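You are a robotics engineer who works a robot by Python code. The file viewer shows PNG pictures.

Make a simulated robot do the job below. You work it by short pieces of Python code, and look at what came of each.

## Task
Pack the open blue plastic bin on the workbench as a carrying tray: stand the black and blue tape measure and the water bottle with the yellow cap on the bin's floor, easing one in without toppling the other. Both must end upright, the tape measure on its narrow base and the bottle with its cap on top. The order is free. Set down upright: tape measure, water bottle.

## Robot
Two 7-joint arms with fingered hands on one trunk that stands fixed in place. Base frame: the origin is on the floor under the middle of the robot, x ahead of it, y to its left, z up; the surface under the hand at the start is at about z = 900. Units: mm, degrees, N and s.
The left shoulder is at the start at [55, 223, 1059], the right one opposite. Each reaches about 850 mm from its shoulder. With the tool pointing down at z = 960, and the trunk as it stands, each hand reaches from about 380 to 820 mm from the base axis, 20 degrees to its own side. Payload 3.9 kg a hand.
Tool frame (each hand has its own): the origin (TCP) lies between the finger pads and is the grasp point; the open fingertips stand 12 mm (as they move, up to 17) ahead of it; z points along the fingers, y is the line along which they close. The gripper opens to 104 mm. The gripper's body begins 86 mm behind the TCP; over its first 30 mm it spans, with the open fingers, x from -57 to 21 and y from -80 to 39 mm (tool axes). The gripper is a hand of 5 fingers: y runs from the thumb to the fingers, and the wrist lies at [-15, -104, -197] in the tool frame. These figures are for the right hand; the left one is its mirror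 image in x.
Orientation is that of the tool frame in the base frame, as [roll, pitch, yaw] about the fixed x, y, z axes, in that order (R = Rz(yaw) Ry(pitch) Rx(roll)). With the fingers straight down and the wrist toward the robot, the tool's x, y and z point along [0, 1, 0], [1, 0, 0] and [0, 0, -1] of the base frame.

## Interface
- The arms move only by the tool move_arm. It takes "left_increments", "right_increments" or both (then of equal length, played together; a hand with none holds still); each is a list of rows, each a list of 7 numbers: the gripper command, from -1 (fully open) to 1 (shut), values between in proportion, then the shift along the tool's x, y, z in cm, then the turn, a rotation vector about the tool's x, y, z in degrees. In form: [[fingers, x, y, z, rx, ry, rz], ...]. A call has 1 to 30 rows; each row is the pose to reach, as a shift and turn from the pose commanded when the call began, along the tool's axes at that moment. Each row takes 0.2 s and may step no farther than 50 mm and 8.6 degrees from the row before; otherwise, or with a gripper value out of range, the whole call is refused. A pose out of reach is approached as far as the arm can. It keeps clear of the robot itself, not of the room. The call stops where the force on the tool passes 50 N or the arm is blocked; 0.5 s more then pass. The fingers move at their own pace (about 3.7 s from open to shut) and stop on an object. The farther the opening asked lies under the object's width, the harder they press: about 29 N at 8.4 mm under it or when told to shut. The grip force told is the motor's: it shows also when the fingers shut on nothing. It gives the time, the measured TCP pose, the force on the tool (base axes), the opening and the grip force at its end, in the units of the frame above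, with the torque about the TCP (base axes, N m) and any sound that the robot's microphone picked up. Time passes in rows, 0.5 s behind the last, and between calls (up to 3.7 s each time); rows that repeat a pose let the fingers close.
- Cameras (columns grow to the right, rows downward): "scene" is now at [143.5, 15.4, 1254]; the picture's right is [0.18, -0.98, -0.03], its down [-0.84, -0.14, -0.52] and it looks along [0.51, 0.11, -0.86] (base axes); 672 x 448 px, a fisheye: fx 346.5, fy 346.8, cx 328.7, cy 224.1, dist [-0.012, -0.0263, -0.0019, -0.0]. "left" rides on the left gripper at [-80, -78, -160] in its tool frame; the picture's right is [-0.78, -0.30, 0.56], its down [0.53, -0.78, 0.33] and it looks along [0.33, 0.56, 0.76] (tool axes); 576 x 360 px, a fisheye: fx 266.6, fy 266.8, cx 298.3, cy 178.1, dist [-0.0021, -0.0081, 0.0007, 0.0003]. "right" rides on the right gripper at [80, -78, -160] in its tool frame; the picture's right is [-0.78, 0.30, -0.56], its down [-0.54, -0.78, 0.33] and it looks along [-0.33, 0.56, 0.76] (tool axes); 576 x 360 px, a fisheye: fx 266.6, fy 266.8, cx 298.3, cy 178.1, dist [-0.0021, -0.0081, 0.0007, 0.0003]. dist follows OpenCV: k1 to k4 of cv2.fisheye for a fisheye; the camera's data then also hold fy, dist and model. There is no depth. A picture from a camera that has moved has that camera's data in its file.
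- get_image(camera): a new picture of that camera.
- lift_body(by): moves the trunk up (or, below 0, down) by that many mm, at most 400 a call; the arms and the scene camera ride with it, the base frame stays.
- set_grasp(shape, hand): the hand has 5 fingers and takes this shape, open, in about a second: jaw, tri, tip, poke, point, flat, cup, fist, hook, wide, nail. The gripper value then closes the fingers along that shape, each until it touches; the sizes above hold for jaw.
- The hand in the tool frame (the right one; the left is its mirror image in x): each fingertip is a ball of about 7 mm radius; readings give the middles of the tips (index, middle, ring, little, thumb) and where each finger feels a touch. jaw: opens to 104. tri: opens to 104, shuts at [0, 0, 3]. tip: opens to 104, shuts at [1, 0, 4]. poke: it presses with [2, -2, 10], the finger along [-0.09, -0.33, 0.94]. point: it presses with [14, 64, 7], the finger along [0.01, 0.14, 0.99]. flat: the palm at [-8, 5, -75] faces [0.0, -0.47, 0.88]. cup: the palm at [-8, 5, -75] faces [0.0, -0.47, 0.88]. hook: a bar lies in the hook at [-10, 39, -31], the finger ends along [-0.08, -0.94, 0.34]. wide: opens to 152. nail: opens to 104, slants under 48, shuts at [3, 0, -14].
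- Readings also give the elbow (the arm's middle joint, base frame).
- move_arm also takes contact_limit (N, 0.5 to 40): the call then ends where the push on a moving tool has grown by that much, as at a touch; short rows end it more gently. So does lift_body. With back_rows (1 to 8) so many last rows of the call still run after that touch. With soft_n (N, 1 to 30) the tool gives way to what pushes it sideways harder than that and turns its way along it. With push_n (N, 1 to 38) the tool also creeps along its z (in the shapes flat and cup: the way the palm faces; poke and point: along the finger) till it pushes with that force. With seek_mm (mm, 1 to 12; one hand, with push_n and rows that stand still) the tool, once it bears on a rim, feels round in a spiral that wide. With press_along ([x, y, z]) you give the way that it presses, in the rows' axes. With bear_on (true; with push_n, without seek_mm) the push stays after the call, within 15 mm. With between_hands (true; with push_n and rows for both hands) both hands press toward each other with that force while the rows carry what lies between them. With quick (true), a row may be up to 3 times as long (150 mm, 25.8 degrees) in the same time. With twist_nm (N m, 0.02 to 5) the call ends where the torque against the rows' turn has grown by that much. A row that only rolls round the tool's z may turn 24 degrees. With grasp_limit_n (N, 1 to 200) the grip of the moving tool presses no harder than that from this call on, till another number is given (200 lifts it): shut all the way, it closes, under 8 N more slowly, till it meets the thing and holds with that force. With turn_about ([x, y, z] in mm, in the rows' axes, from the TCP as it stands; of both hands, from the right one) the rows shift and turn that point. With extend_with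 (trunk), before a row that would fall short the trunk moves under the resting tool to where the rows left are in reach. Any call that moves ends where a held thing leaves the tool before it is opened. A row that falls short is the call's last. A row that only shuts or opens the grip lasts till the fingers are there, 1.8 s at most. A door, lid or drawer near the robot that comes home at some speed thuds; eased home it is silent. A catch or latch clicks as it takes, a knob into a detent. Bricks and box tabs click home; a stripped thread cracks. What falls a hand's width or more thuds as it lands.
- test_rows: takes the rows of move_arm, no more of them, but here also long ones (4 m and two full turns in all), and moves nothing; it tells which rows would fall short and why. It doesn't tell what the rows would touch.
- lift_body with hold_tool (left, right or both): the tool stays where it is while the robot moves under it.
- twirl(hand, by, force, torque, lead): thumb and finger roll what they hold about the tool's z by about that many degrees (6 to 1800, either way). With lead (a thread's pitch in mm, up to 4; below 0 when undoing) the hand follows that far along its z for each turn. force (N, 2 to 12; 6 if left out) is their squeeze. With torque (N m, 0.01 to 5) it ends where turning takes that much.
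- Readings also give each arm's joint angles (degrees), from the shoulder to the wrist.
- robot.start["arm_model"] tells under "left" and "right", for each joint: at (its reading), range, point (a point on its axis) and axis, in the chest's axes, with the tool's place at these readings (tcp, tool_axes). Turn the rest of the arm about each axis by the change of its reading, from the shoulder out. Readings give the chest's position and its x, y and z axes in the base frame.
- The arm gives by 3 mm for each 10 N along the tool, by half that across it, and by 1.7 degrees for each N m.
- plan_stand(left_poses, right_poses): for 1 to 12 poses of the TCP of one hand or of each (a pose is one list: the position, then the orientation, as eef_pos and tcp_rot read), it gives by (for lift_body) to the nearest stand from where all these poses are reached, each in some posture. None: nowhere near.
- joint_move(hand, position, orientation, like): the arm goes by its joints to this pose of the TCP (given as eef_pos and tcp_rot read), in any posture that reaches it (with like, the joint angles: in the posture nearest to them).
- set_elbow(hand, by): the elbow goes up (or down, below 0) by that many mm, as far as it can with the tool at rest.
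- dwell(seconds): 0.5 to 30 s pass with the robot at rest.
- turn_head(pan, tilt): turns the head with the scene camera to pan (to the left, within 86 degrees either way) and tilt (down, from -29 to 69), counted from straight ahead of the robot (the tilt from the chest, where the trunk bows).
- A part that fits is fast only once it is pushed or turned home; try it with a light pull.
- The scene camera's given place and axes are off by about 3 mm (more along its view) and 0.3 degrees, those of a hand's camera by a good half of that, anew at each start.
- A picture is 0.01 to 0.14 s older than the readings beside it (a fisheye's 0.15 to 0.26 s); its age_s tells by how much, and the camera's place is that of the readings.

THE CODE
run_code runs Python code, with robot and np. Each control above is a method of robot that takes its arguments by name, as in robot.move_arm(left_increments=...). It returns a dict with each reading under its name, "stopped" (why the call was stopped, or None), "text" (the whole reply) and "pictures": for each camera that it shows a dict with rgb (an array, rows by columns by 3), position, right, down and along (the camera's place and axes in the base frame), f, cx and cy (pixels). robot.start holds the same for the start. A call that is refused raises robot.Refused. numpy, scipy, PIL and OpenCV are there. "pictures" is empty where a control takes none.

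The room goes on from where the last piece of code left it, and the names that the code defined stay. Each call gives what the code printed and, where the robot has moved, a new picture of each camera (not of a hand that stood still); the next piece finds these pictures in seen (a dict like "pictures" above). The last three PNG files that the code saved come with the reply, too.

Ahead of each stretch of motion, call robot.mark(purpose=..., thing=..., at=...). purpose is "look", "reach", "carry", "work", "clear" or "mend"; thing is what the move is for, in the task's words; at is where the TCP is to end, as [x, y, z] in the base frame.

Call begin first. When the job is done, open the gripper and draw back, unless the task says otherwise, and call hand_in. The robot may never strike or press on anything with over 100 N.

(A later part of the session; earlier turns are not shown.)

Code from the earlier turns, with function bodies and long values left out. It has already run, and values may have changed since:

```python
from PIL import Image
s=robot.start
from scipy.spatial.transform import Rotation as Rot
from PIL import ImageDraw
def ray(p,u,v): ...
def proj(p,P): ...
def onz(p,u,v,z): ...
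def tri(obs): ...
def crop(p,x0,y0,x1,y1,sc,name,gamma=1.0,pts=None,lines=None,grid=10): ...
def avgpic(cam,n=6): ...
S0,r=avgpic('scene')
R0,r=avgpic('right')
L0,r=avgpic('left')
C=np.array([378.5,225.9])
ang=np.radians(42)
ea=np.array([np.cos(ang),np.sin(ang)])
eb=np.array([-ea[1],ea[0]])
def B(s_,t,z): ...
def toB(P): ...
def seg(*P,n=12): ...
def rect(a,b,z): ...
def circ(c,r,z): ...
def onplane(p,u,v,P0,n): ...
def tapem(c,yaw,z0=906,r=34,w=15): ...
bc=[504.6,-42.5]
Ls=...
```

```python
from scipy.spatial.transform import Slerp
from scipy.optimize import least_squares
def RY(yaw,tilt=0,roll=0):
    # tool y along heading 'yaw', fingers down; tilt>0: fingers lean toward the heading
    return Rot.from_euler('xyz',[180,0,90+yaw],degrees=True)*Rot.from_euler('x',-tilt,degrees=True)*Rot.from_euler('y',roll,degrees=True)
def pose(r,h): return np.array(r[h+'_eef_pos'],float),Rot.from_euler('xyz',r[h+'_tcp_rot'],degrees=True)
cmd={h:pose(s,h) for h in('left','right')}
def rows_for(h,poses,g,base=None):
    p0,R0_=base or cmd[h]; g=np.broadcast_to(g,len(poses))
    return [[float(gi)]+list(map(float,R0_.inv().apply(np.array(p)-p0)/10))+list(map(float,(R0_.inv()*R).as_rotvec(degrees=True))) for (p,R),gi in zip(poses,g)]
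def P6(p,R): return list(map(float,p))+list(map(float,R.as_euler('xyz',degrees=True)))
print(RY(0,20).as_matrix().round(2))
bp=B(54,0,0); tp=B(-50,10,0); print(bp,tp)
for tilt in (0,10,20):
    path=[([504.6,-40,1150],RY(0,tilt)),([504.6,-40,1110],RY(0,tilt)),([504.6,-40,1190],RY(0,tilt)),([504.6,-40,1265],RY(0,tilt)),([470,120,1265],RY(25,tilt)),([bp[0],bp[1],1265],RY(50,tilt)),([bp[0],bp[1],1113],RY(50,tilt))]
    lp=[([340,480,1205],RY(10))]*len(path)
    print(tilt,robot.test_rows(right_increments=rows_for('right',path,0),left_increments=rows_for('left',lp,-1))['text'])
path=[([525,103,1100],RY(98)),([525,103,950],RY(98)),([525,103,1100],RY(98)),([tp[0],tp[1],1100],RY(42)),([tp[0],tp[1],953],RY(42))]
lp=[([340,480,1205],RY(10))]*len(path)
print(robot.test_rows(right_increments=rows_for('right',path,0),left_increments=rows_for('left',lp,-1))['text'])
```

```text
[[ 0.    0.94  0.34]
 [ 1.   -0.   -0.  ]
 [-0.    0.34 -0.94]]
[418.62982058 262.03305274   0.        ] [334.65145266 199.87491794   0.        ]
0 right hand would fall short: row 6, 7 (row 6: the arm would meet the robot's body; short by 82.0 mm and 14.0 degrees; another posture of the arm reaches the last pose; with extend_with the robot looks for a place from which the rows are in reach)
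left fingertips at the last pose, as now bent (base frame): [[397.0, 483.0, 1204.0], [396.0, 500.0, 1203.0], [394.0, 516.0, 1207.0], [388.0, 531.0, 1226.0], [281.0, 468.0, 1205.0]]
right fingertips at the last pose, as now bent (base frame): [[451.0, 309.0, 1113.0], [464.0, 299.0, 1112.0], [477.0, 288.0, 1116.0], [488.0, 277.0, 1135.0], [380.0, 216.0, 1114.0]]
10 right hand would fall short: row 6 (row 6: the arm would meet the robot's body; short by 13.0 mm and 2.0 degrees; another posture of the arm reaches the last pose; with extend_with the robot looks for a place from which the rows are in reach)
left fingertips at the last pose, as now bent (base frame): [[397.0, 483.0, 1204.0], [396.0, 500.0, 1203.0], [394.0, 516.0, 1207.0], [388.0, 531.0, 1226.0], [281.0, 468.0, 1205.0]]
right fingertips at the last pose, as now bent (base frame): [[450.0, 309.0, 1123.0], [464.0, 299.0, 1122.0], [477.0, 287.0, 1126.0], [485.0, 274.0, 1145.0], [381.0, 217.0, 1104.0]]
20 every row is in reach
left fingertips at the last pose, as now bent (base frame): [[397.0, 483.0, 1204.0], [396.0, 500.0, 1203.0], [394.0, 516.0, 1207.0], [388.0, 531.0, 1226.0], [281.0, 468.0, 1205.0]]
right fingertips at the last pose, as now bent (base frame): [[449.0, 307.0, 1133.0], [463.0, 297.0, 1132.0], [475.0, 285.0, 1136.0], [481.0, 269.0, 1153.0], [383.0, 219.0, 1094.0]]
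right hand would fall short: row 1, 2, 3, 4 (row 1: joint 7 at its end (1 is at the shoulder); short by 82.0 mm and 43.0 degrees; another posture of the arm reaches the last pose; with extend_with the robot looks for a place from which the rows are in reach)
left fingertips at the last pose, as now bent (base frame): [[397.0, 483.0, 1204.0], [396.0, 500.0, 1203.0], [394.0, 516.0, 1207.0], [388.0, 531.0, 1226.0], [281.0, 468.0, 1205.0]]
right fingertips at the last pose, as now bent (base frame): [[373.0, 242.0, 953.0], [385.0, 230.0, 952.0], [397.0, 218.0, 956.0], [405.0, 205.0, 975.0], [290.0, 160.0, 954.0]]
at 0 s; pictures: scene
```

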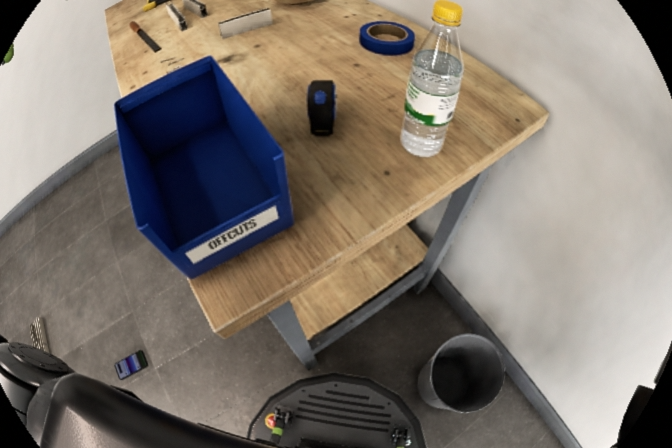

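```python
AM=s['arm_model']
def chest(r): return np.array(r['chest position'],float),np.array(r['chest axes'],float).T
CH=chest(s)
def fk(h,q,ch=None):
    cp,cR=ch or CH; m=AM[h]; R=np.eye(3);t=np.zeros(3);pts=[]
    for i in range(7):
        a=np.array(m['axis'][i]);a=a/np.linalg.norm(a);p=np.array(m['point'][i])
        pts.append(cp+cR@(R@p+t))
        Ri=Rot.from_rotvec(a*np.radians(q[i]-m['at'][i])).as_matrix()
        t=t+R@(p-Ri@p);R=R@Ri
    return cp+cR@(R@np.array(m['tcp'])+t),Rot.from_matrix(cR@R@np.array(m['tool_axes']).T),pts
def ik(h,p,R,q0,ch=None,ez=None,lim=True,w=0.02):
    rg=np.array(AM[h]['range']);q0=np.array(q0,float)
    def f(q):
        P,Q,pts=fk(h,q,ch)
        e=np.r_[P-p,3*(Q*R.inv()).as_rotvec(degrees=True),w*(q-q0)]
        return e if ez is None else np.r_[e,0.1*(pts[3][2]-ez)]
    o=least_squares(f,np.clip(q0,rg[:,0]+1,rg[:,1]-1),bounds=(rg[:,0],rg[:,1]) if lim else (-np.inf,np.inf),max_nfev=60)
    return o.x,round(float(np.linalg.norm(o.fun[:6])),1),fk(h,o.x,ch)[2]
qR=np.array(s['right_joint angles']);qL=np.array(s['left_joint angles'])
print(fk('right',qR)[0],fk('right',qR)[1].as_euler('xyz',degrees=True),np.round(fk('right',qR)[2]))
def show(h,path,q,ch=None,lim=False):
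    for p,y,*t in path:
        q,e,pts=ik(h,np.array(p),RY(y,*t),q,ch,lim=lim);print(h,np.round(p),y,t,q.round(),e,'elb',pts[3].round(),'wr',pts[5].round())
    return q
show('right',[([504,-40,1110],0),([504,-40,1265],0),([470,120,1265],20),([418,262,1265],40),([418,262,1113],40),([470,180,1150],70),([525,103,1100],98),([525,103,950],98),([430,150,1100],70),([335,200,1100],42),([335,200,953],42)],qR)
print()
show('left',[([420,240,1150],-40),([525,103,1100],-82),([525,103,950],-82),([525,103,1100],-82),([470,180,1100],-110),([415,260,1100],-138),([415,260,953],-138)],qL)
print()
show('left',[([420,240,1150],-40),([525,103,1100],-82),([525,103,950],-82),([525,103,1100],-82),([470,180,1100],-20),([415,260,1100],42),([415,260,953],42)],qL)
```

```text
[ 546.62921265  -71.72822322 1170.60153504] [-1.79909142e+02 -3.36888823e-02  9.00397728e+01] [[  54. -152. 1059.]
 [  54. -222. 1059.]
 [ 139. -254. 1096.]
 [ 341. -311. 1191.]
 [ 385. -246. 1251.]
 [ 442.  -87. 1368.]
 [ 476.  -87. 1324.]]
right [ 504  -40 1110] 0 [] [ 117.   20.  -66.   95. -107.  108. -112.] 0.0 elb [ 350. -317. 1163.] wr [ 400.  -55. 1307.]
right [ 504  -40 1265] 0 [] [ 134.   10.  -63.   64. -104.  113. -129.] 0.0 elb [ 314. -259. 1255.] wr [ 400.  -55. 1462.]
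right [ 470  120 1265] 20 [] [ 137.  -10.  -60.   47. -102.  104. -140.] 0.0 elb [ 297. -146. 1266.] wr [ 377.   70. 1462.]
right [ 418  262 1265] 40 [] [ 150.  -36.  -53.    7.  -96.   91. -165.] 7.2 elb [ 204.  -16. 1265.] wr [ 342.  175. 1456.]
right [ 418  262 1113] 40 [] [ 123.  -20.  -67.   62. -103.   87. -135.] 0.0 elb [ 326.  -94. 1189.] wr [ 348.  183. 1310.]
right [ 470  180 1150] 70 [] [ 118.  -10.  -56.   57.  -92.   89. -178.] 0.0 elb [ 354. -151. 1171.] wr [ 448.   77. 1347.]
right [ 525  103 1100] 98 [] [ 110.   -6.  -51.   45.  -83.   98. -220.] 0.0 elb [ 370. -174. 1133.] wr [ 554.    2. 1297.]
right [525 103 950] 98 [] [  91.    1.  -56.   64.  -89.   87. -218.] 0.0 elb [ 380. -214. 1025.] wr [ 554.    2. 1147.]
right [ 430  150 1100] 70 [] [ 107.   -2.  -53.   81.  -97.   91. -166.] 0.0 elb [ 376. -193. 1115.] wr [ 408.   47. 1297.]
right [ 335  200 1100] 42 [] [ 115.  -13.  -58.   92. -107.  101. -121.] 0.0 elb [ 355. -134. 1156.] wr [ 267.  119. 1297.]
right [335 200 953] 42 [] [ 100.   -9.  -74.  106. -120.   92. -112.] 0.0 elb [ 374. -153. 1070.] wr [ 267.  119. 1150.]

left [ 420  240 1150] -40 [] [ -5. 125.  47. 103. 132. -70.  -2.] 0.0 elb [ 116.  485. 1249.] wr [ 350.  319. 1347.]
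left [ 525  103 1100] -82 [] [-41. 149.  67.  74. 148. -72. -46.] 0.0 elb [ 281.  378. 1239.] wr [ 525.  209. 1297.]
left [525 103 950] -82 [] [-52. 144.  61.  88. 141. -54. -49.] 0.0 elb [ 297.  404. 1186.] wr [ 525.  209. 1147.]
left [ 525  103 1100] -82 [] [-41. 149.  67.  74. 148. -72. -46.] 0.0 elb [ 281.  378. 1239.] wr [ 525.  209. 1297.]
left [ 470  180 1100] -110 [] [-44. 140.  72.  75. 151. -93. -71.] 0.0 elb [ 267.  419. 1215.] wr [ 520.  273. 1297.]
left [ 415  260 1100] -138 [] [ -44.  133.   75.   77.  151. -114.  -93.] 0.0 elb [ 248.  449. 1198.] wr [ 503.  319. 1297.]
left [415 260 953] -138 [] [ -56.  126.   70.   92.  141.  -98. -100.] 0.0 elb [ 245.  478. 1142.] wr [ 503.  319. 1150.]

left [ 420  240 1150] -40 [] [ -5. 125.  47. 103. 132. -70.  -2.] 0.0 elb [ 116.  485. 1249.] wr [ 350.  319. 1347.]
left [ 525  103 1100] -82 [] [-41. 149.  67.  74. 148. -72. -46.] 0.0 elb [ 281.  378. 1239.] wr [ 525.  209. 1297.]
left [525 103 950] -82 [] [-52. 144.  61.  88. 141. -54. -49.] 0.0 elb [ 297.  404. 1186.] wr [ 525.  209. 1147.]
left [ 525  103 1100] -82 [] [-41. 149.  67.  74. 148. -72. -46.] 0.0 elb [ 281.  378. 1239.] wr [ 525.  209. 1297.]
left [ 470  180 1100] -20 [] [  1. 153.  23. 108. 144. -40.  13.] 0.0 elb [ 111.  365. 1350.] wr [ 377.  230. 1297.]
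left [ 415  260 1100] 42 [] [ 15. 186.   0. 117. 153. -44.  58.] 0.0 elb [  38.  189. 1385.] wr [ 327.  201. 1297.]
left [415 260 953] 42 [] [ -1. 200.  -5. 133. 156. -12.  67.] 0.0 elb [ 126.  116. 1360.] wr [ 327.  201. 1150.]
at 0 s; pictures: none, as the robot has not moved
```

```python
tc=np.array([525,103.]);ty=8;ta=np.array([np.cos(np.radians(ty)),np.sin(np.radians(ty)),0]);tn=np.array([-ta[1],ta[0],0])
for u,v in[(114,198),(107.5,212.5),(116.5,206),(110.5,219)]:
    X=onplane(R0,u,v,np.r_[tc,0]-20*tn,tn); print('clip',((X-np.r_[tc,0])@ta).round(1),X[2].round(1))
X=onplane(S0,336,95.5,np.r_[tc,0],ta);print((X-np.r_[tc,0])@tn,X[2])
for u in (307,335): X=onplane(S0,u,101,np.r_[tc,0],ta);print((X-np.r_[tc,0])@tn,X[2])
tp=B(30,8,0);bp=B(-48,0,0);print(tp,bp)
for yw in(-138,-130):
    lp=[([450,210,1150],RY(-45)),([525,103,1020],RY(-82)),([525,103,952],RY(-82)),([525,103,1100],RY(-90)),([470,180,1105],RY(-110)),([tp[0],tp[1],1095],RY(yw)),([tp[0],tp[1],955],RY(yw)),([tp[0],tp[1],1080],RY(yw)),([400,400,1130],RY(-80))]
    print(robot.test_rows(left_increments=rows_for('left',lp,-1))['text'])
for yw in (15,30):
    path=[([504.6,-40,1150],RY(0)),([504.6,-40,1110],RY(0)),([504.6,-40,1190],RY(0)),([490,0,1255],RY(5)),([430,90,1260],RY(yw/2)),([bp[0],bp[1],1255],RY(yw)),([bp[0],bp[1],1113],RY(yw))]
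    print(yw,robot.test_rows(left_increments=rows_for('left',[lp[-1]]*len(path),-1),right_increments=rows_for('right',path,-1))['text'])
```

```text
clip 10.6 973.1
clip -10.6 973.6
clip 11.8 925.3
clip -10.2 929.2
-20.645302315074538 953.8472863296255
20.59477795754404 943.9165630767577
-19.108467757332228 943.7869192817601
[395.44129991 251.91907679   0.        ] [342.82904838 193.78173089   0.        ]
left hand would fall short: row 4 (row 4: joint 2 at its end (1 is at the shoulder); short by 24.0 mm and 1.0 degrees; another posture of the arm reaches the last pose; with extend_with the robot looks for a place from which the rows are in reach)
left fingertips at the last pose, as now bent (base frame): [[403.0, 340.0, 1129.0], [420.0, 342.0, 1128.0], [437.0, 344.0, 1132.0], [451.0, 350.0, 1151.0], [389.0, 457.0, 1130.0]]
left hand would fall short: row 4 (row 4: joint 2 at its end (1 is at the shoulder); short by 24.0 mm and 1.0 degrees; another posture of the arm reaches the last pose; with extend_with the robot looks for a place from which the rows are in reach)
left fingertips at the last pose, as now bent (base frame): [[403.0, 340.0, 1129.0], [420.0, 342.0, 1128.0], [437.0, 344.0, 1132.0], [451.0, 350.0, 1151.0], [389.0, 457.0, 1130.0]]
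15 every row is in reach
left fingertips at the last pose, as now bent (base frame): [[403.0, 340.0, 1129.0], [420.0, 342.0, 1128.0], [437.0, 344.0, 1132.0], [451.0, 350.0, 1151.0], [389.0, 457.0, 1130.0]]
right fingertips at the last pose, as now bent (base frame): [[397.0, 213.0, 1113.0], [402.0, 197.0, 1112.0], [406.0, 181.0, 1116.0], [408.0, 166.0, 1135.0], [285.0, 177.0, 1114.0]]
30 every row is in reach
left fingertips at the last pose, as now bent (base frame): [[403.0, 340.0, 1129.0], [420.0, 342.0, 1128.0], [437.0, 344.0, 1132.0], [451.0, 350.0, 1151.0], [389.0, 457.0, 1130.0]]
right fingertips at the last pose, as now bent (base frame): [[389.0, 227.0, 1113.0], [399.0, 212.0, 1112.0], [407.0, 198.0, 1116.0], [413.0, 184.0, 1135.0], [291.0, 163.0, 1114.0]]
at 0 s; pictures: scene
```

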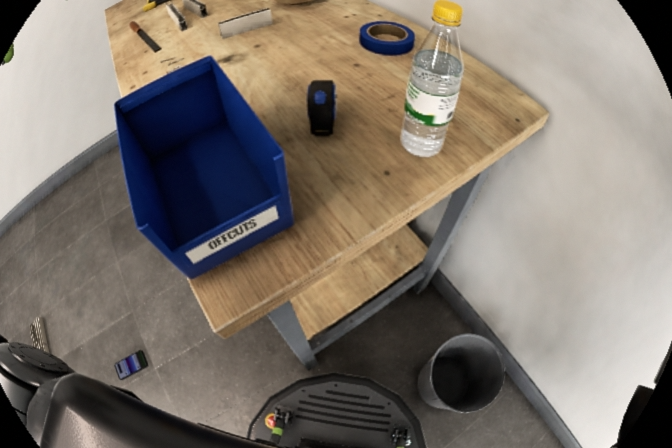

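```python
from scipy.interpolate import BSpline
def smooth(ctrl,n,ease=True):
    c=np.array(ctrl,float);k=min(3,len(c)-1)
    kn=np.r_[[0]*k,np.linspace(0,1,len(c)-k+1),[1]*k];D=BSpline(kn,c,k)(np.linspace(0,1,600))
    d=np.diff(D,axis=0);L=np.r_[0,np.cumsum(np.hypot(np.linalg.norm(d[:,:3],axis=1),3*d[:,3]))]
    t=np.arange(1,n+1)/n;u=(t*t*(3-2*t)) if ease else t
    W=np.stack([np.interp(u*L[-1],L,D[:,i]) for i in range(4)],1)
    return [(w[:3],RY(w[3])) for w in W],W
def G(w): return 1-2*w/104
A1,W1=smooth([[*cmd['left'][0],0.2],[440,215,1175,-40],[524,101,1095,-82],[524,101,1010,-82]],18)
print(W1.round())
A2,W2=smooth([[524,101,951,-82],[524,101,1010,-82],[522,103,1075,-86],[495,140,1110,-100],[420,225,1110,-130],[395,252,1100,-136],[395,252,1065,-136]],22)
for w in W2: print(w.round(),toB(w[:3]))
lp=A1[1::2]+[([524,101,951],RY(-82))]+A2[3::2]+[([395,252,953],RY(-136))]
print(robot.test_rows(left_increments=rows_for('left',lp,-1))['text'])
```

```text
[[ 3.580e+02  3.250e+02  1.204e+03 -1.000e+00]
 [ 3.630e+02  3.180e+02  1.202e+03 -3.000e+00]
 [ 3.710e+02  3.080e+02  1.199e+03 -7.000e+00]
 [ 3.810e+02  2.940e+02  1.195e+03 -1.200e+01]
 [ 3.930e+02  2.780e+02  1.188e+03 -1.800e+01]
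 [ 4.070e+02  2.590e+02  1.181e+03 -2.400e+01]
 [ 4.210e+02  2.400e+02  1.171e+03 -3.100e+01]
 [ 4.370e+02  2.190e+02  1.160e+03 -3.900e+01]
 [ 4.520e+02  1.980e+02  1.147e+03 -4.600e+01]
 [ 4.670e+02  1.780e+02  1.133e+03 -5.400e+01]
 [ 4.820e+02  1.580e+02  1.116e+03 -6.100e+01]
 [ 4.950e+02  1.410e+02  1.099e+03 -6.700e+01]
 [ 5.060e+02  1.260e+02  1.080e+03 -7.300e+01]
 [ 5.140e+02  1.140e+02  1.060e+03 -7.700e+01]
 [ 5.200e+02  1.060e+02  1.041e+03 -8.000e+01]
 [ 5.230e+02  1.020e+02  1.025e+03 -8.200e+01]
 [ 5.240e+02  1.010e+02  1.014e+03 -8.200e+01]
 [ 5.240e+02  1.010e+02  1.010e+03 -8.200e+01]]
[524. 101. 953. -82.] [  24.6 -190.2  953.4]
[524. 101. 960. -82.] [  24.6 -190.2  960.2]
[524. 101. 971. -82.] [  24.6 -190.1  971. ]
[524. 101. 985. -82.] [  24.6 -189.9  985.4]
[ 524.  102. 1003.  -83.] [  24.6 -189.5 1002.8]
[ 523.  102. 1023.  -83.] [  24.6 -188.3 1022.8]
[ 521.  104. 1045.  -85.] [  24.8 -185.7 1044.6]
[ 518.  109. 1067.  -88.] [  25.3 -179.7 1066.5]
[ 510.  119. 1085.  -92.] [  26.3 -168.  1085.3]
[ 500.  132. 1098.  -97.] [  27.5 -150.7 1097.5]
[ 487.  148. 1104. -103.] [  28.5 -130.9 1104.1]
[ 474.  163. 1107. -108.] [  29.1 -110.3 1107.3]
[ 460.  179. 1109. -114.] [  29.5  -89.7 1108.8]
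[ 447.  194. 1109. -119.] [  29.7  -69.6 1109.1]
[ 434.  209. 1108. -124.] [  29.9  -50.2 1108.4]
[ 422.  222. 1107. -128.] [  29.9  -31.9 1106.9]
[ 411.  235. 1104. -132.] [  29.9  -15.2 1103.7]
[ 402.  245. 1096. -134.] [  29.8   -1.7 1096.2]
[ 397.  250. 1085. -136.] [  29.8    5.6 1084.7]
[ 395.  252. 1074. -136.] [  29.7    7.9 1074.2]
[ 395.  252. 1067. -136.] [  29.7    8.3 1067.4]
[ 395.  252. 1065. -136.] [  29.7    8.4 1065. ]
every row is in reach
left fingertips at the last pose, as now bent (base frame): [[348.0, 215.0, 951.0], [359.0, 202.0, 950.0], [371.0, 189.0, 954.0], [383.0, 180.0, 973.0], [437.0, 292.0, 953.0]]
at 0 s; pictures: scene
```

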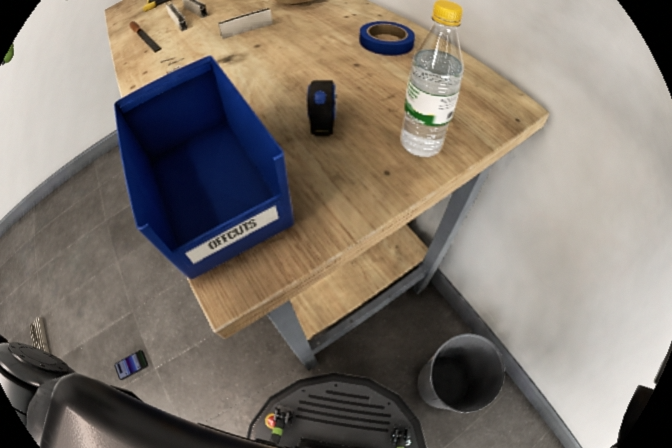

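```python
def go(h,poses,g,**kw):
    r=robot.move_arm(**{h+'_increments':rows_for(h,poses,g)},**kw)
    if r['stopped']: cmd[h]=pose(r,h)
    else: cmd[h]=(np.array(poses[-1][0],float),poses[-1][1])
    return r
A1,W1=smooth([[*cmd['left'][0],0.2],[440,215,1175,-40],[523,102,1095,-82],[523,102,1005,-82]],16)
robot.mark(purpose='reach',thing='tape measure',at=[523,102,950])
r=robot.set_grasp(shape='tri',hand='left')
r=go('left',A1,G(74));print(r['text'])
```

```text
time: 5.4
left_eef_pos: [521.9, 100.1, 1006.2]
left_tcp_rot: [-179.7, 0.0, 8.1]
left_ft_force: [-0.5, -0.1, 0.7]
left_wrist_torque: [0.02, 0.0, -0.03]
left_width: 74.6
left_grasp_force: 0.0
left_shape: tri
left_fingertips: [[-9.5, 44.0, 4.4], [9.1, 45.6, 4.6], [26.0, -6.9, -54.9], [36.6, -9.4, -62.2], [-0.1, -45.0, 3.2]]
left_joint angles: [-49.5, 143.2, 68.6, 86.2, 138.9, -61.9, -43.2]
left_elbow: [292.2, 402.9, 1195.2]
right_eef_pos: [548.0, -72.2, 1169.9]
right_tcp_rot: [-179.8, 0.1, 90.1]
right_ft_force: [-0.6, 0.3, -0.5]
right_wrist_torque: [0.02, -0.04, 0.0]
right_width: 103.9
right_grasp_force: 0.1
right_shape: jaw
right_fingertips: [[6.0, 58.1, 3.5], [-10.4, 58.8, 3.8], [-28.0, 58.7, -0.4], [-42.5, 56.9, -19.1], [-0.6, -59.0, 1.9]]
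right_joint angles: [122.4, 18.9, -65.1, 78.4, -107.4, 106.8, -126.0]
right_elbow: [338.9, -312.6, 1189.1]
left joints allow a turn about the tool's z of: [20.0, -80.0]
trunk travel left (down, up): [-182.0, 209.0]
chest position: [17.7, 0.3, 1064.8]
chest axes: [[0.9873, -0.0001, -0.1592], [0.0, 1.0, -0.0005], [0.1592, 0.0005, 0.9873]]
head pan, tilt: [10.3, 49.9]
at 5 s; pictures: scene, left
```

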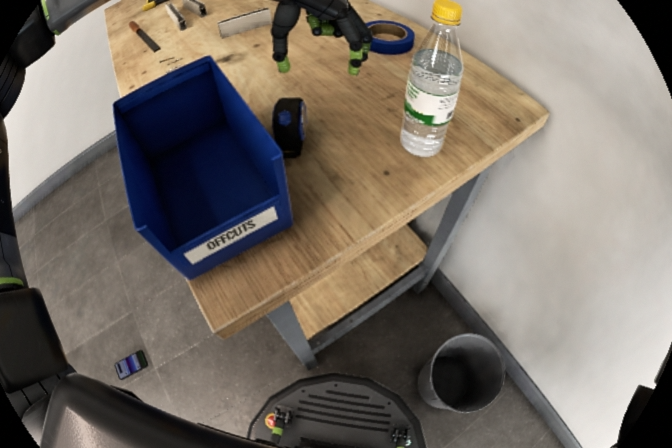

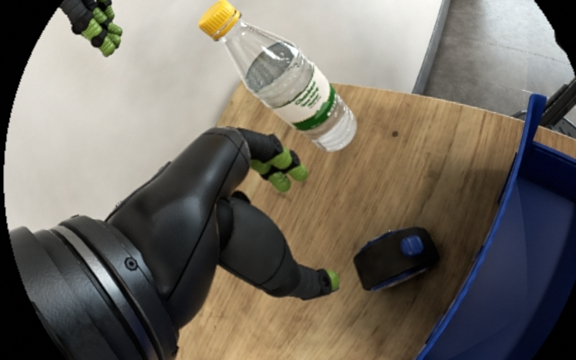

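```python
S1,_=avgpic('scene');L1,_=avgpic('left');R1,_=avgpic('right')
print(S1['position'],L1['position'],R1['position'])
print(np.abs(S1['rgb'][90:165,265:315].astype(float)-seen['scene']['rgb'][90:165,265:315]).mean())
Ls=[rect(113,72,1030),rect(110,69,909)]
crop(S1,240,40,380,180,7,'a.png',.6,lines=Ls)
crop(L1,310,190,500,330,6,'b.png',.6,lines=Ls)
crop(R1,0,160,140,300,7,'c.png',.6,lines=Ls)
```

```text
[ 145.6   14.4 1253.1] [ 431.6  163.9 1167. ] [ 471.7    7.3 1329.2]
0.6682666666666667
at 5 s; pictures: a.png, b.png, c.png
```

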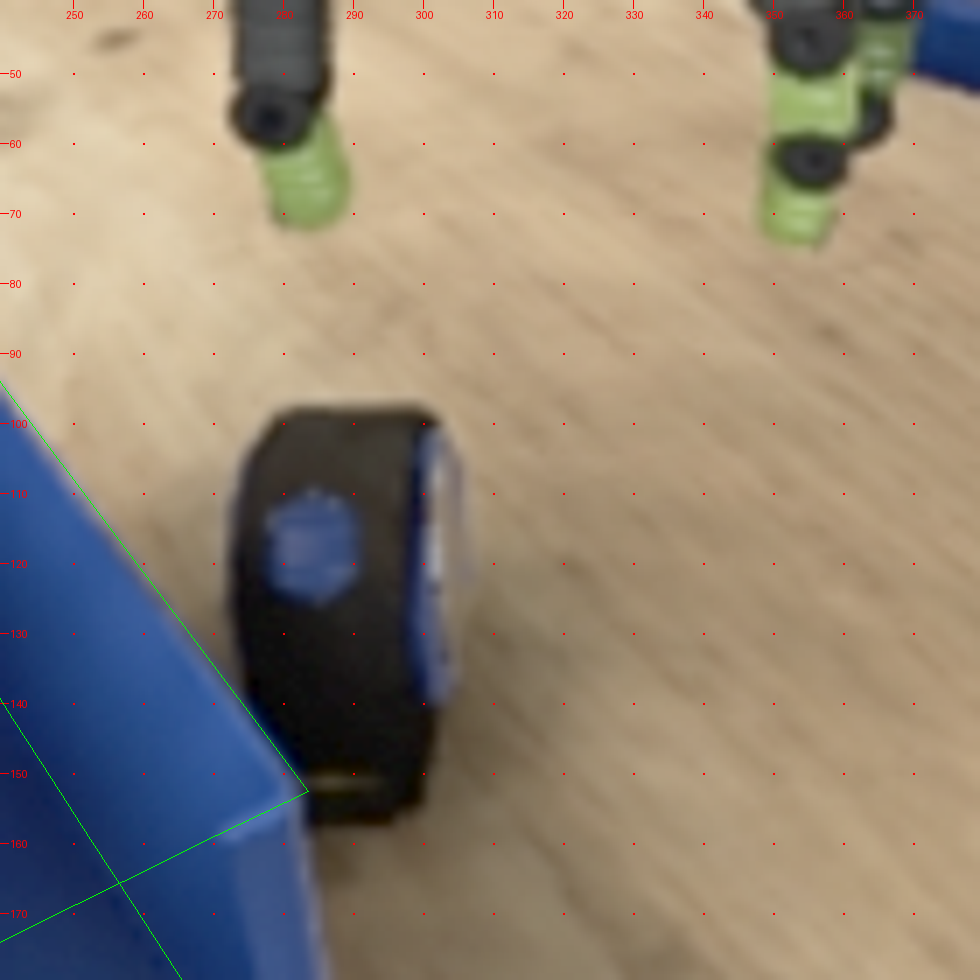

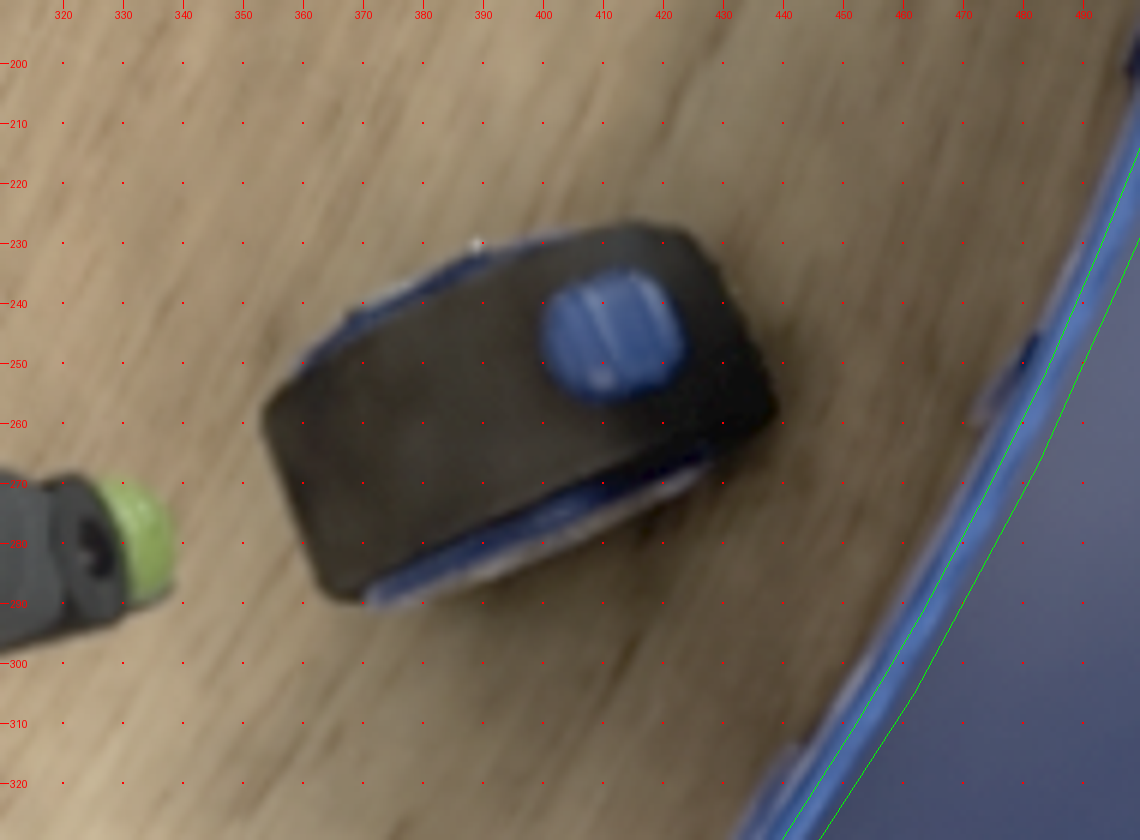

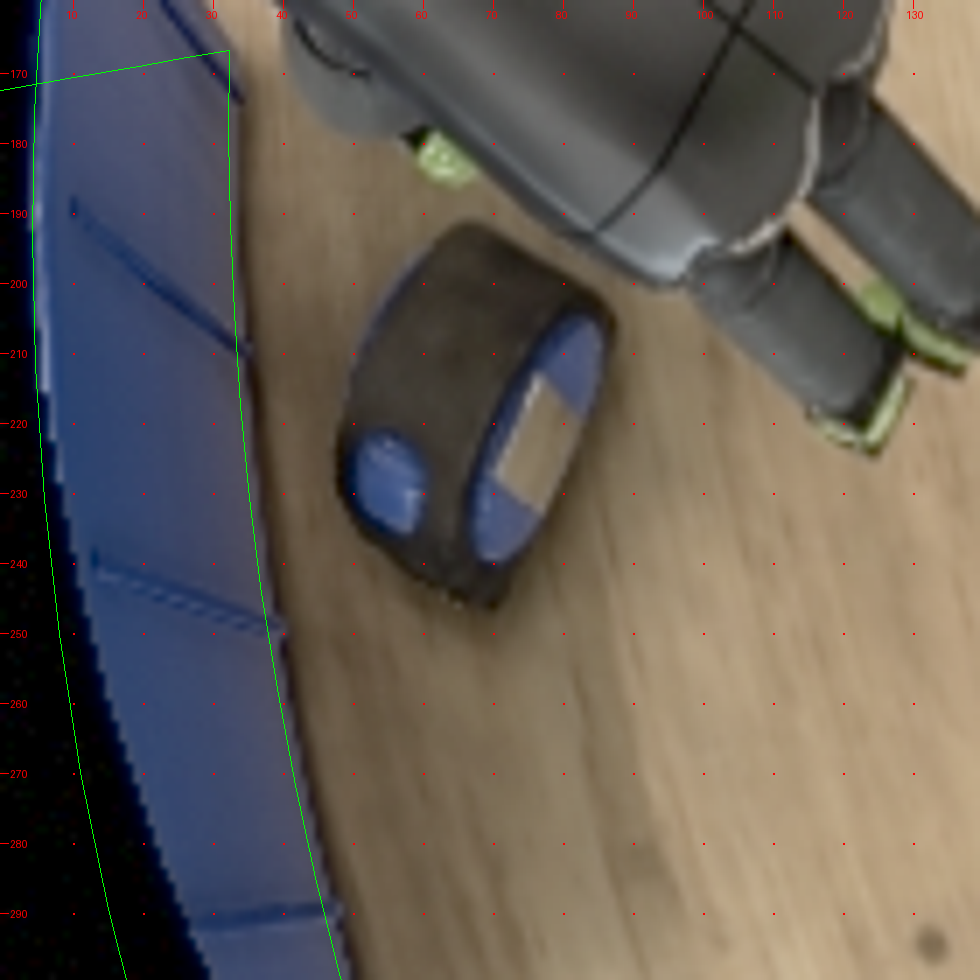

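```python
print('button',tri([(S1,284,117.7),(R1,55,228.3),(L1,411.5,245.5)]))
print('knot',tri([(S1,386,173),(R1,132.3,294.5),(L1,394.5,133.5)]))
for z in (935,945,955):
    a=onz(L1,364,289,z);b=onz(L1,353,258.5,z);c=onz(L1,439.5,258,z);d=onz(L1,425,228,z)
    print(z,a.round(),b.round(),c.round(),d.round(),((a+b+c+d)/4).round(1),np.degrees(np.arctan2(*(a-b)[1::-1])),np.degrees(np.arctan2(*(c-d)[1::-1])),np.degrees(np.arctan2(*(a+b-c-d)[1::-1])))
a=onz(R1,68,191,945);b=onz(R1,85,201,945);print(np.degrees(np.arctan2(*(a-b)[1::-1])))
print('clip',tri([(R1,70,228),(L1,388.7,230.2),(S1,301.5,121)]),tri([(R1,76.5,212.5),(L1,368,242),(S1,302,104)]))
bt=tri([(S1,284,117.7),(R1,55,228.3),(L1,411.5,245.5)])[0]
ty=26;ta=np.array([np.cos(np.radians(ty)),np.sin(np.radians(ty)),0]);tc=(bt+21*ta)[:2];print(tc,toB(np.r_[tc,0]))
Ls=tapem(tc,ty)+tapem(tc,ty,z0=912,r=28,w=19)
crop(S1,240,40,380,180,6,'a.png',.6,lines=Ls)
crop(L1,310,190,500,330,5,'b.png',.6,lines=Ls)
crop(R1,0,160,140,300,6,'c.png',.6,lines=Ls)
```

```text
button (array([457.5, 133.1, 967.8]), [2.2, 0.7, 1.8])
knot (array([4.381e+02, 6.000e-01, 9.066e+02]), [0.9, 0.8, 1.0])
935 [514. 149. 935.] [517. 118. 935.] [443. 145. 935.] [446. 116. 935.] [480.  132.1 935. ] 95.36383017939274 96.42652908186095 2.1037240679679203
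945 [511. 149. 945.] [514. 120. 945.] [442. 146. 945.] [445. 118. 945.] [477.9 133.5 945. ] 95.3638301793927 96.42652908186092 2.1037240679678986
955 [507. 150. 955.] [510. 122. 955.] [442. 147. 955.] [445. 120. 955.] [475.9 134.9 955. ] 95.36383017939268 96.426529081861 2.1037240679679163
97.17351218553655
clip (array([470.8, 115.1, 955.7]), [2.8, 4.9, 3.7]) (array([491.3, 118. , 964.5]), [2.2, 2.7, 2.5])
[476.37467497 142.30579408] [  16.8 -127.6    0. ]
at 5 s; pictures: a.png, b.png, c.png
```

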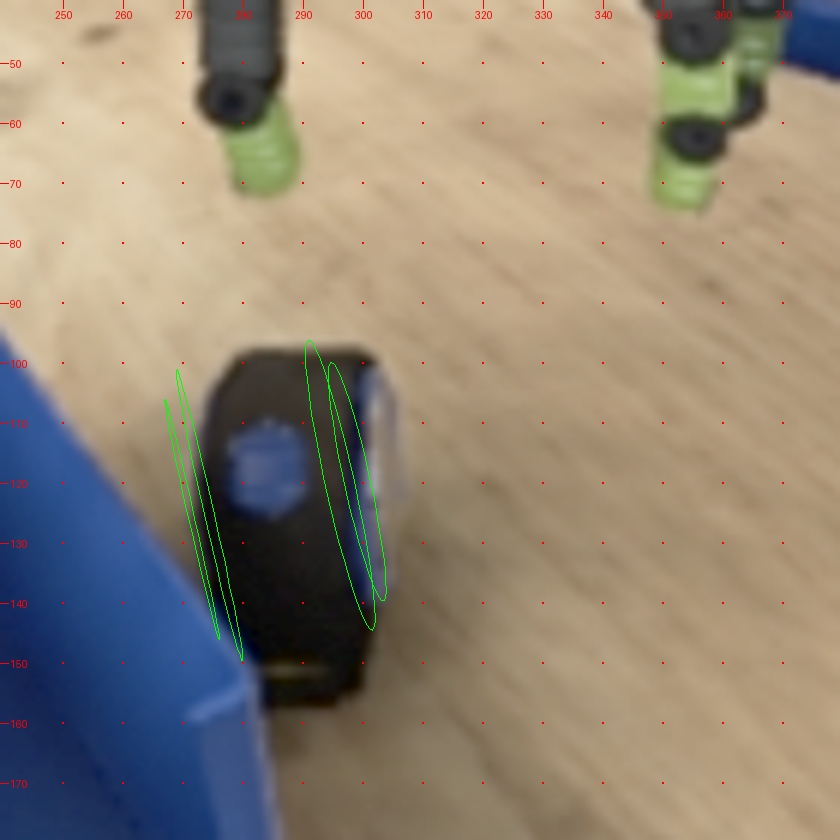

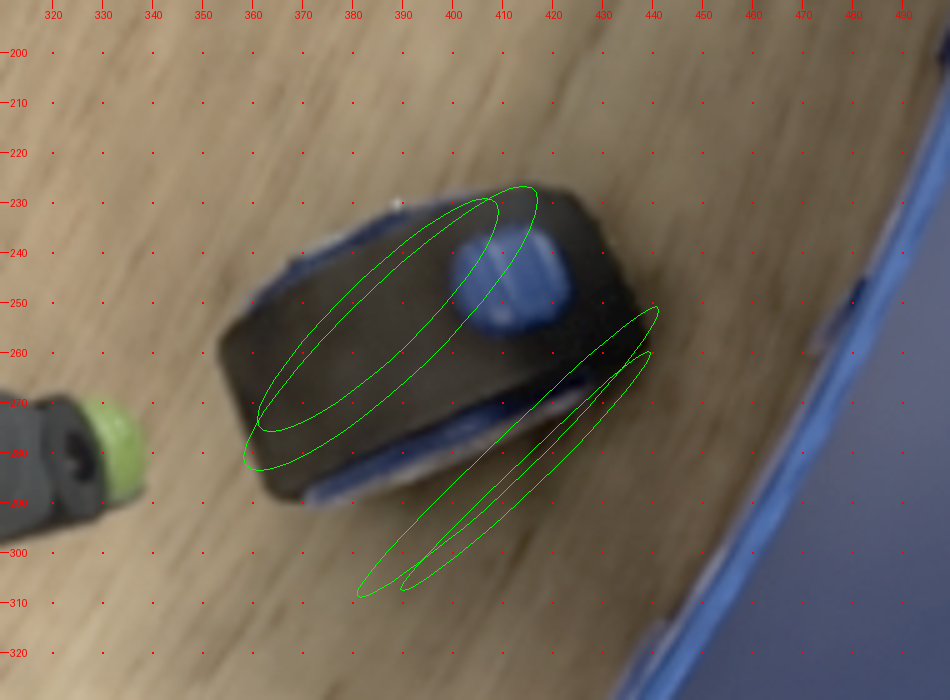

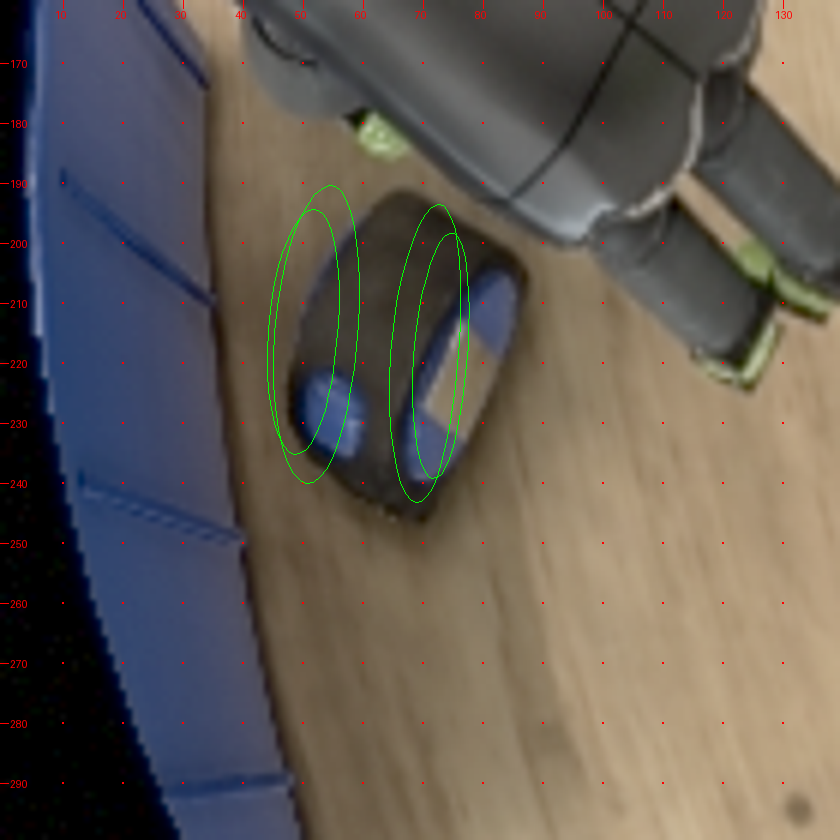

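```python
ty=6.5;ta=np.array([np.cos(np.radians(ty)),np.sin(np.radians(ty)),0]);tn=np.array([-ta[1],ta[0],0]);tc=np.array([478.4,135.3])
A,W=smooth([[523,102,1005,-82],[495,125,1005,-83],[479.3,136,1000,-83.5],[479.3,136,980,-83.5],[479.3,136,950,-83.5]],10)
for p,R in A:
    out=[]
    for f in([-9.5,38,4.4],[9.1,39,4.6],[0,-38,3]):
        X=p+R.apply(f)-np.r_[tc,940];rr=max(np.hypot(X@ta,X[2])-35,0);w=max(abs(X@tn)-21,0);out.append(round(np.hypot(rr,w)-7,1))
    assert min(out)>5,(p,out)
robot.mark(purpose='reach',thing='tape measure',at=[478.5,135,950])
r=go('left',A,G(62),contact_limit=4);print(r['text'])
```

```text
time: 10.0
left_eef_pos: [479.4, 135.5, 952.0]
left_tcp_rot: [-179.9, -0.2, 6.5]
left_ft_force: [0.7, -0.4, 0.2]
left_wrist_torque: [-0.02, 0.01, -0.02]
left_width: 62.6
left_grasp_force: 0.0
left_shape: tri
left_fingertips: [[-8.9, 38.1, 3.9], [8.8, 37.9, 4.0], [24.9, -6.9, -54.8], [35.7, -8.4, -62.1], [0.4, -38.9, 2.4]]
left_joint angles: [-50.3, 132.8, 64.9, 100.6, 134.3, -55.9, -44.2]
left_elbow: [262.0, 451.6, 1173.0]
right_eef_pos: [547.9, -71.8, 1170.0]
right_tcp_rot: [-179.8, 0.1, 90.1]
right_ft_force: [0.5, 0.0, 0.6]
right_wrist_torque: [-0.02, -0.02, -0.01]
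right_width: 103.9
right_grasp_force: 0.1
right_shape: jaw
right_fingertips: [[6.0, 58.1, 3.5], [-10.4, 58.8, 3.8], [-28.0, 58.7, -0.4], [-42.5, 56.9, -19.1], [-0.6, -59.0, 1.9]]
right_joint angles: [122.4, 18.9, -65.1, 78.3, -107.4, 106.8, -126.1]
right_elbow: [338.9, -312.6, 1189.1]
left joints allow a turn about the tool's z of: [50.0, -110.0]
trunk travel left (down, up): [-182.0, 209.0]
chest position: [17.4, 0.6, 1064.8]
chest axes: [[0.9873, -0.0001, -0.1589], [0.0, 1.0, -0.0008], [0.1589, 0.0008, 0.9873]]
head pan, tilt: [10.3, 49.9]
at 10 s; pictures: scene, left
```

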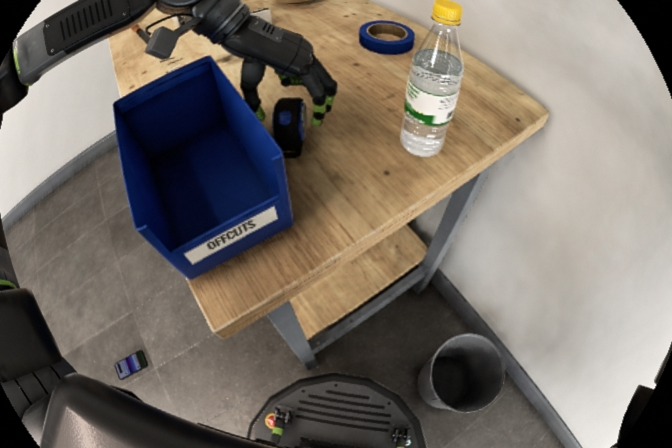

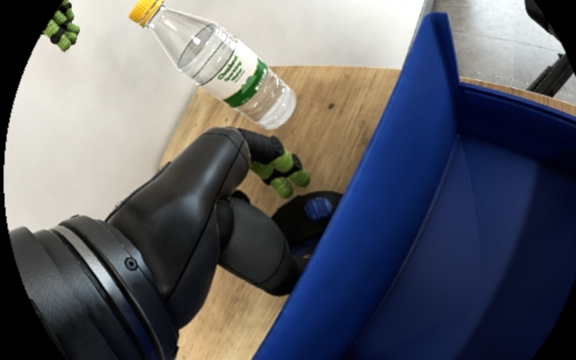

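```python
S2,_=avgpic('scene',4)
def tips(r,h):
    p,R=pose(r,h);return p+R.apply(r[h+'_fingertips'])
crop(S2,190,0,350,170,6,'a.png',.6,pts=tips(r,'left'))
```

```text
at 10 s; pictures: a.png
```

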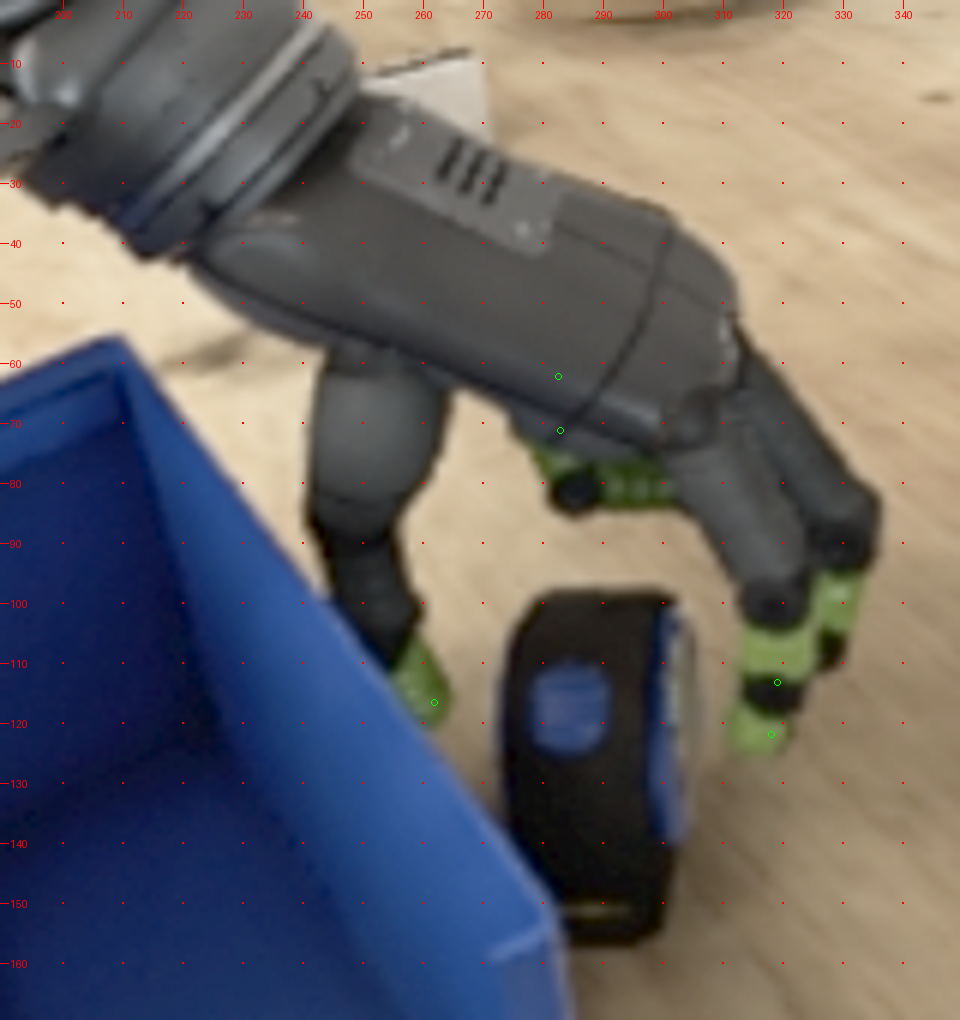

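```python
robot.mark(purpose='reach',thing='tape measure',at=[479,135.5,951])
r=go('left',[cmd['left']],1,grasp_limit_n=18);print(r['text'])
S3,_=avgpic('scene',3)
crop(S3,190,0,350,170,6,'a.png',.6,pts=tips(r,'left'))
```

```text
time: 12.2
left_eef_pos: [479.6, 135.5, 951.6]
left_tcp_rot: [-180.0, -0.2, 6.6]
left_ft_force: [0.8, 0.8, -0.3]
left_mean force: [-0.06, -0.18, 0.04]
left_wrist_torque: [0.03, 0.02, -0.02]
left_width: 27.3
left_grasp_force: 18.0
left_shape: tri
left_fingertips: [[-9.3, 19.2, 4.3], [8.6, 19.4, 3.1], [24.5, -6.2, -59.7], [36.2, -7.1, -65.7], [0.4, -21.7, 3.0]]
left_touch: [[-7.5, 14.9, 3.9], [8.7, 15.9, 2.7], -, -, [-0.8, -17.4, 3.6]]
left_joint angles: [-50.3, 132.8, 64.9, 100.6, 134.3, -55.8, -44.2]
left_elbow: [262.0, 451.6, 1173.0]
right_eef_pos: [548.0, -71.7, 1170.0]
right_tcp_rot: [-179.8, 0.1, 90.1]
right_ft_force: [0.5, -0.2, -0.5]
right_mean force: [0.0, 0.13, -0.09]
right_wrist_torque: [0.0, 0.0, 0.0]
right_width: 103.9
right_grasp_force: 0.1
right_shape: jaw
right_fingertips: [[6.0, 58.1, 3.5], [-10.4, 58.8, 3.8], [-28.0, 58.7, -0.4], [-42.5, 56.9, -19.1], [-0.6, -59.0, 1.9]]
right_joint angles: [122.4, 18.9, -65.1, 78.3, -107.4, 106.8, -126.1]
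right_elbow: [338.9, -312.6, 1189.1]
left joints allow a turn about the tool's z of: [50.0, -110.0]
trunk travel left (down, up): [-182.0, 209.0]
chest position: [17.6, 0.6, 1064.8]
chest axes: [[0.9873, -0.0001, -0.1591], [0.0, 1.0, -0.0008], [0.1591, 0.0008, 0.9873]]
head pan, tilt: [10.3, 49.9]
at 12 s; pictures: scene, left, a.png
```

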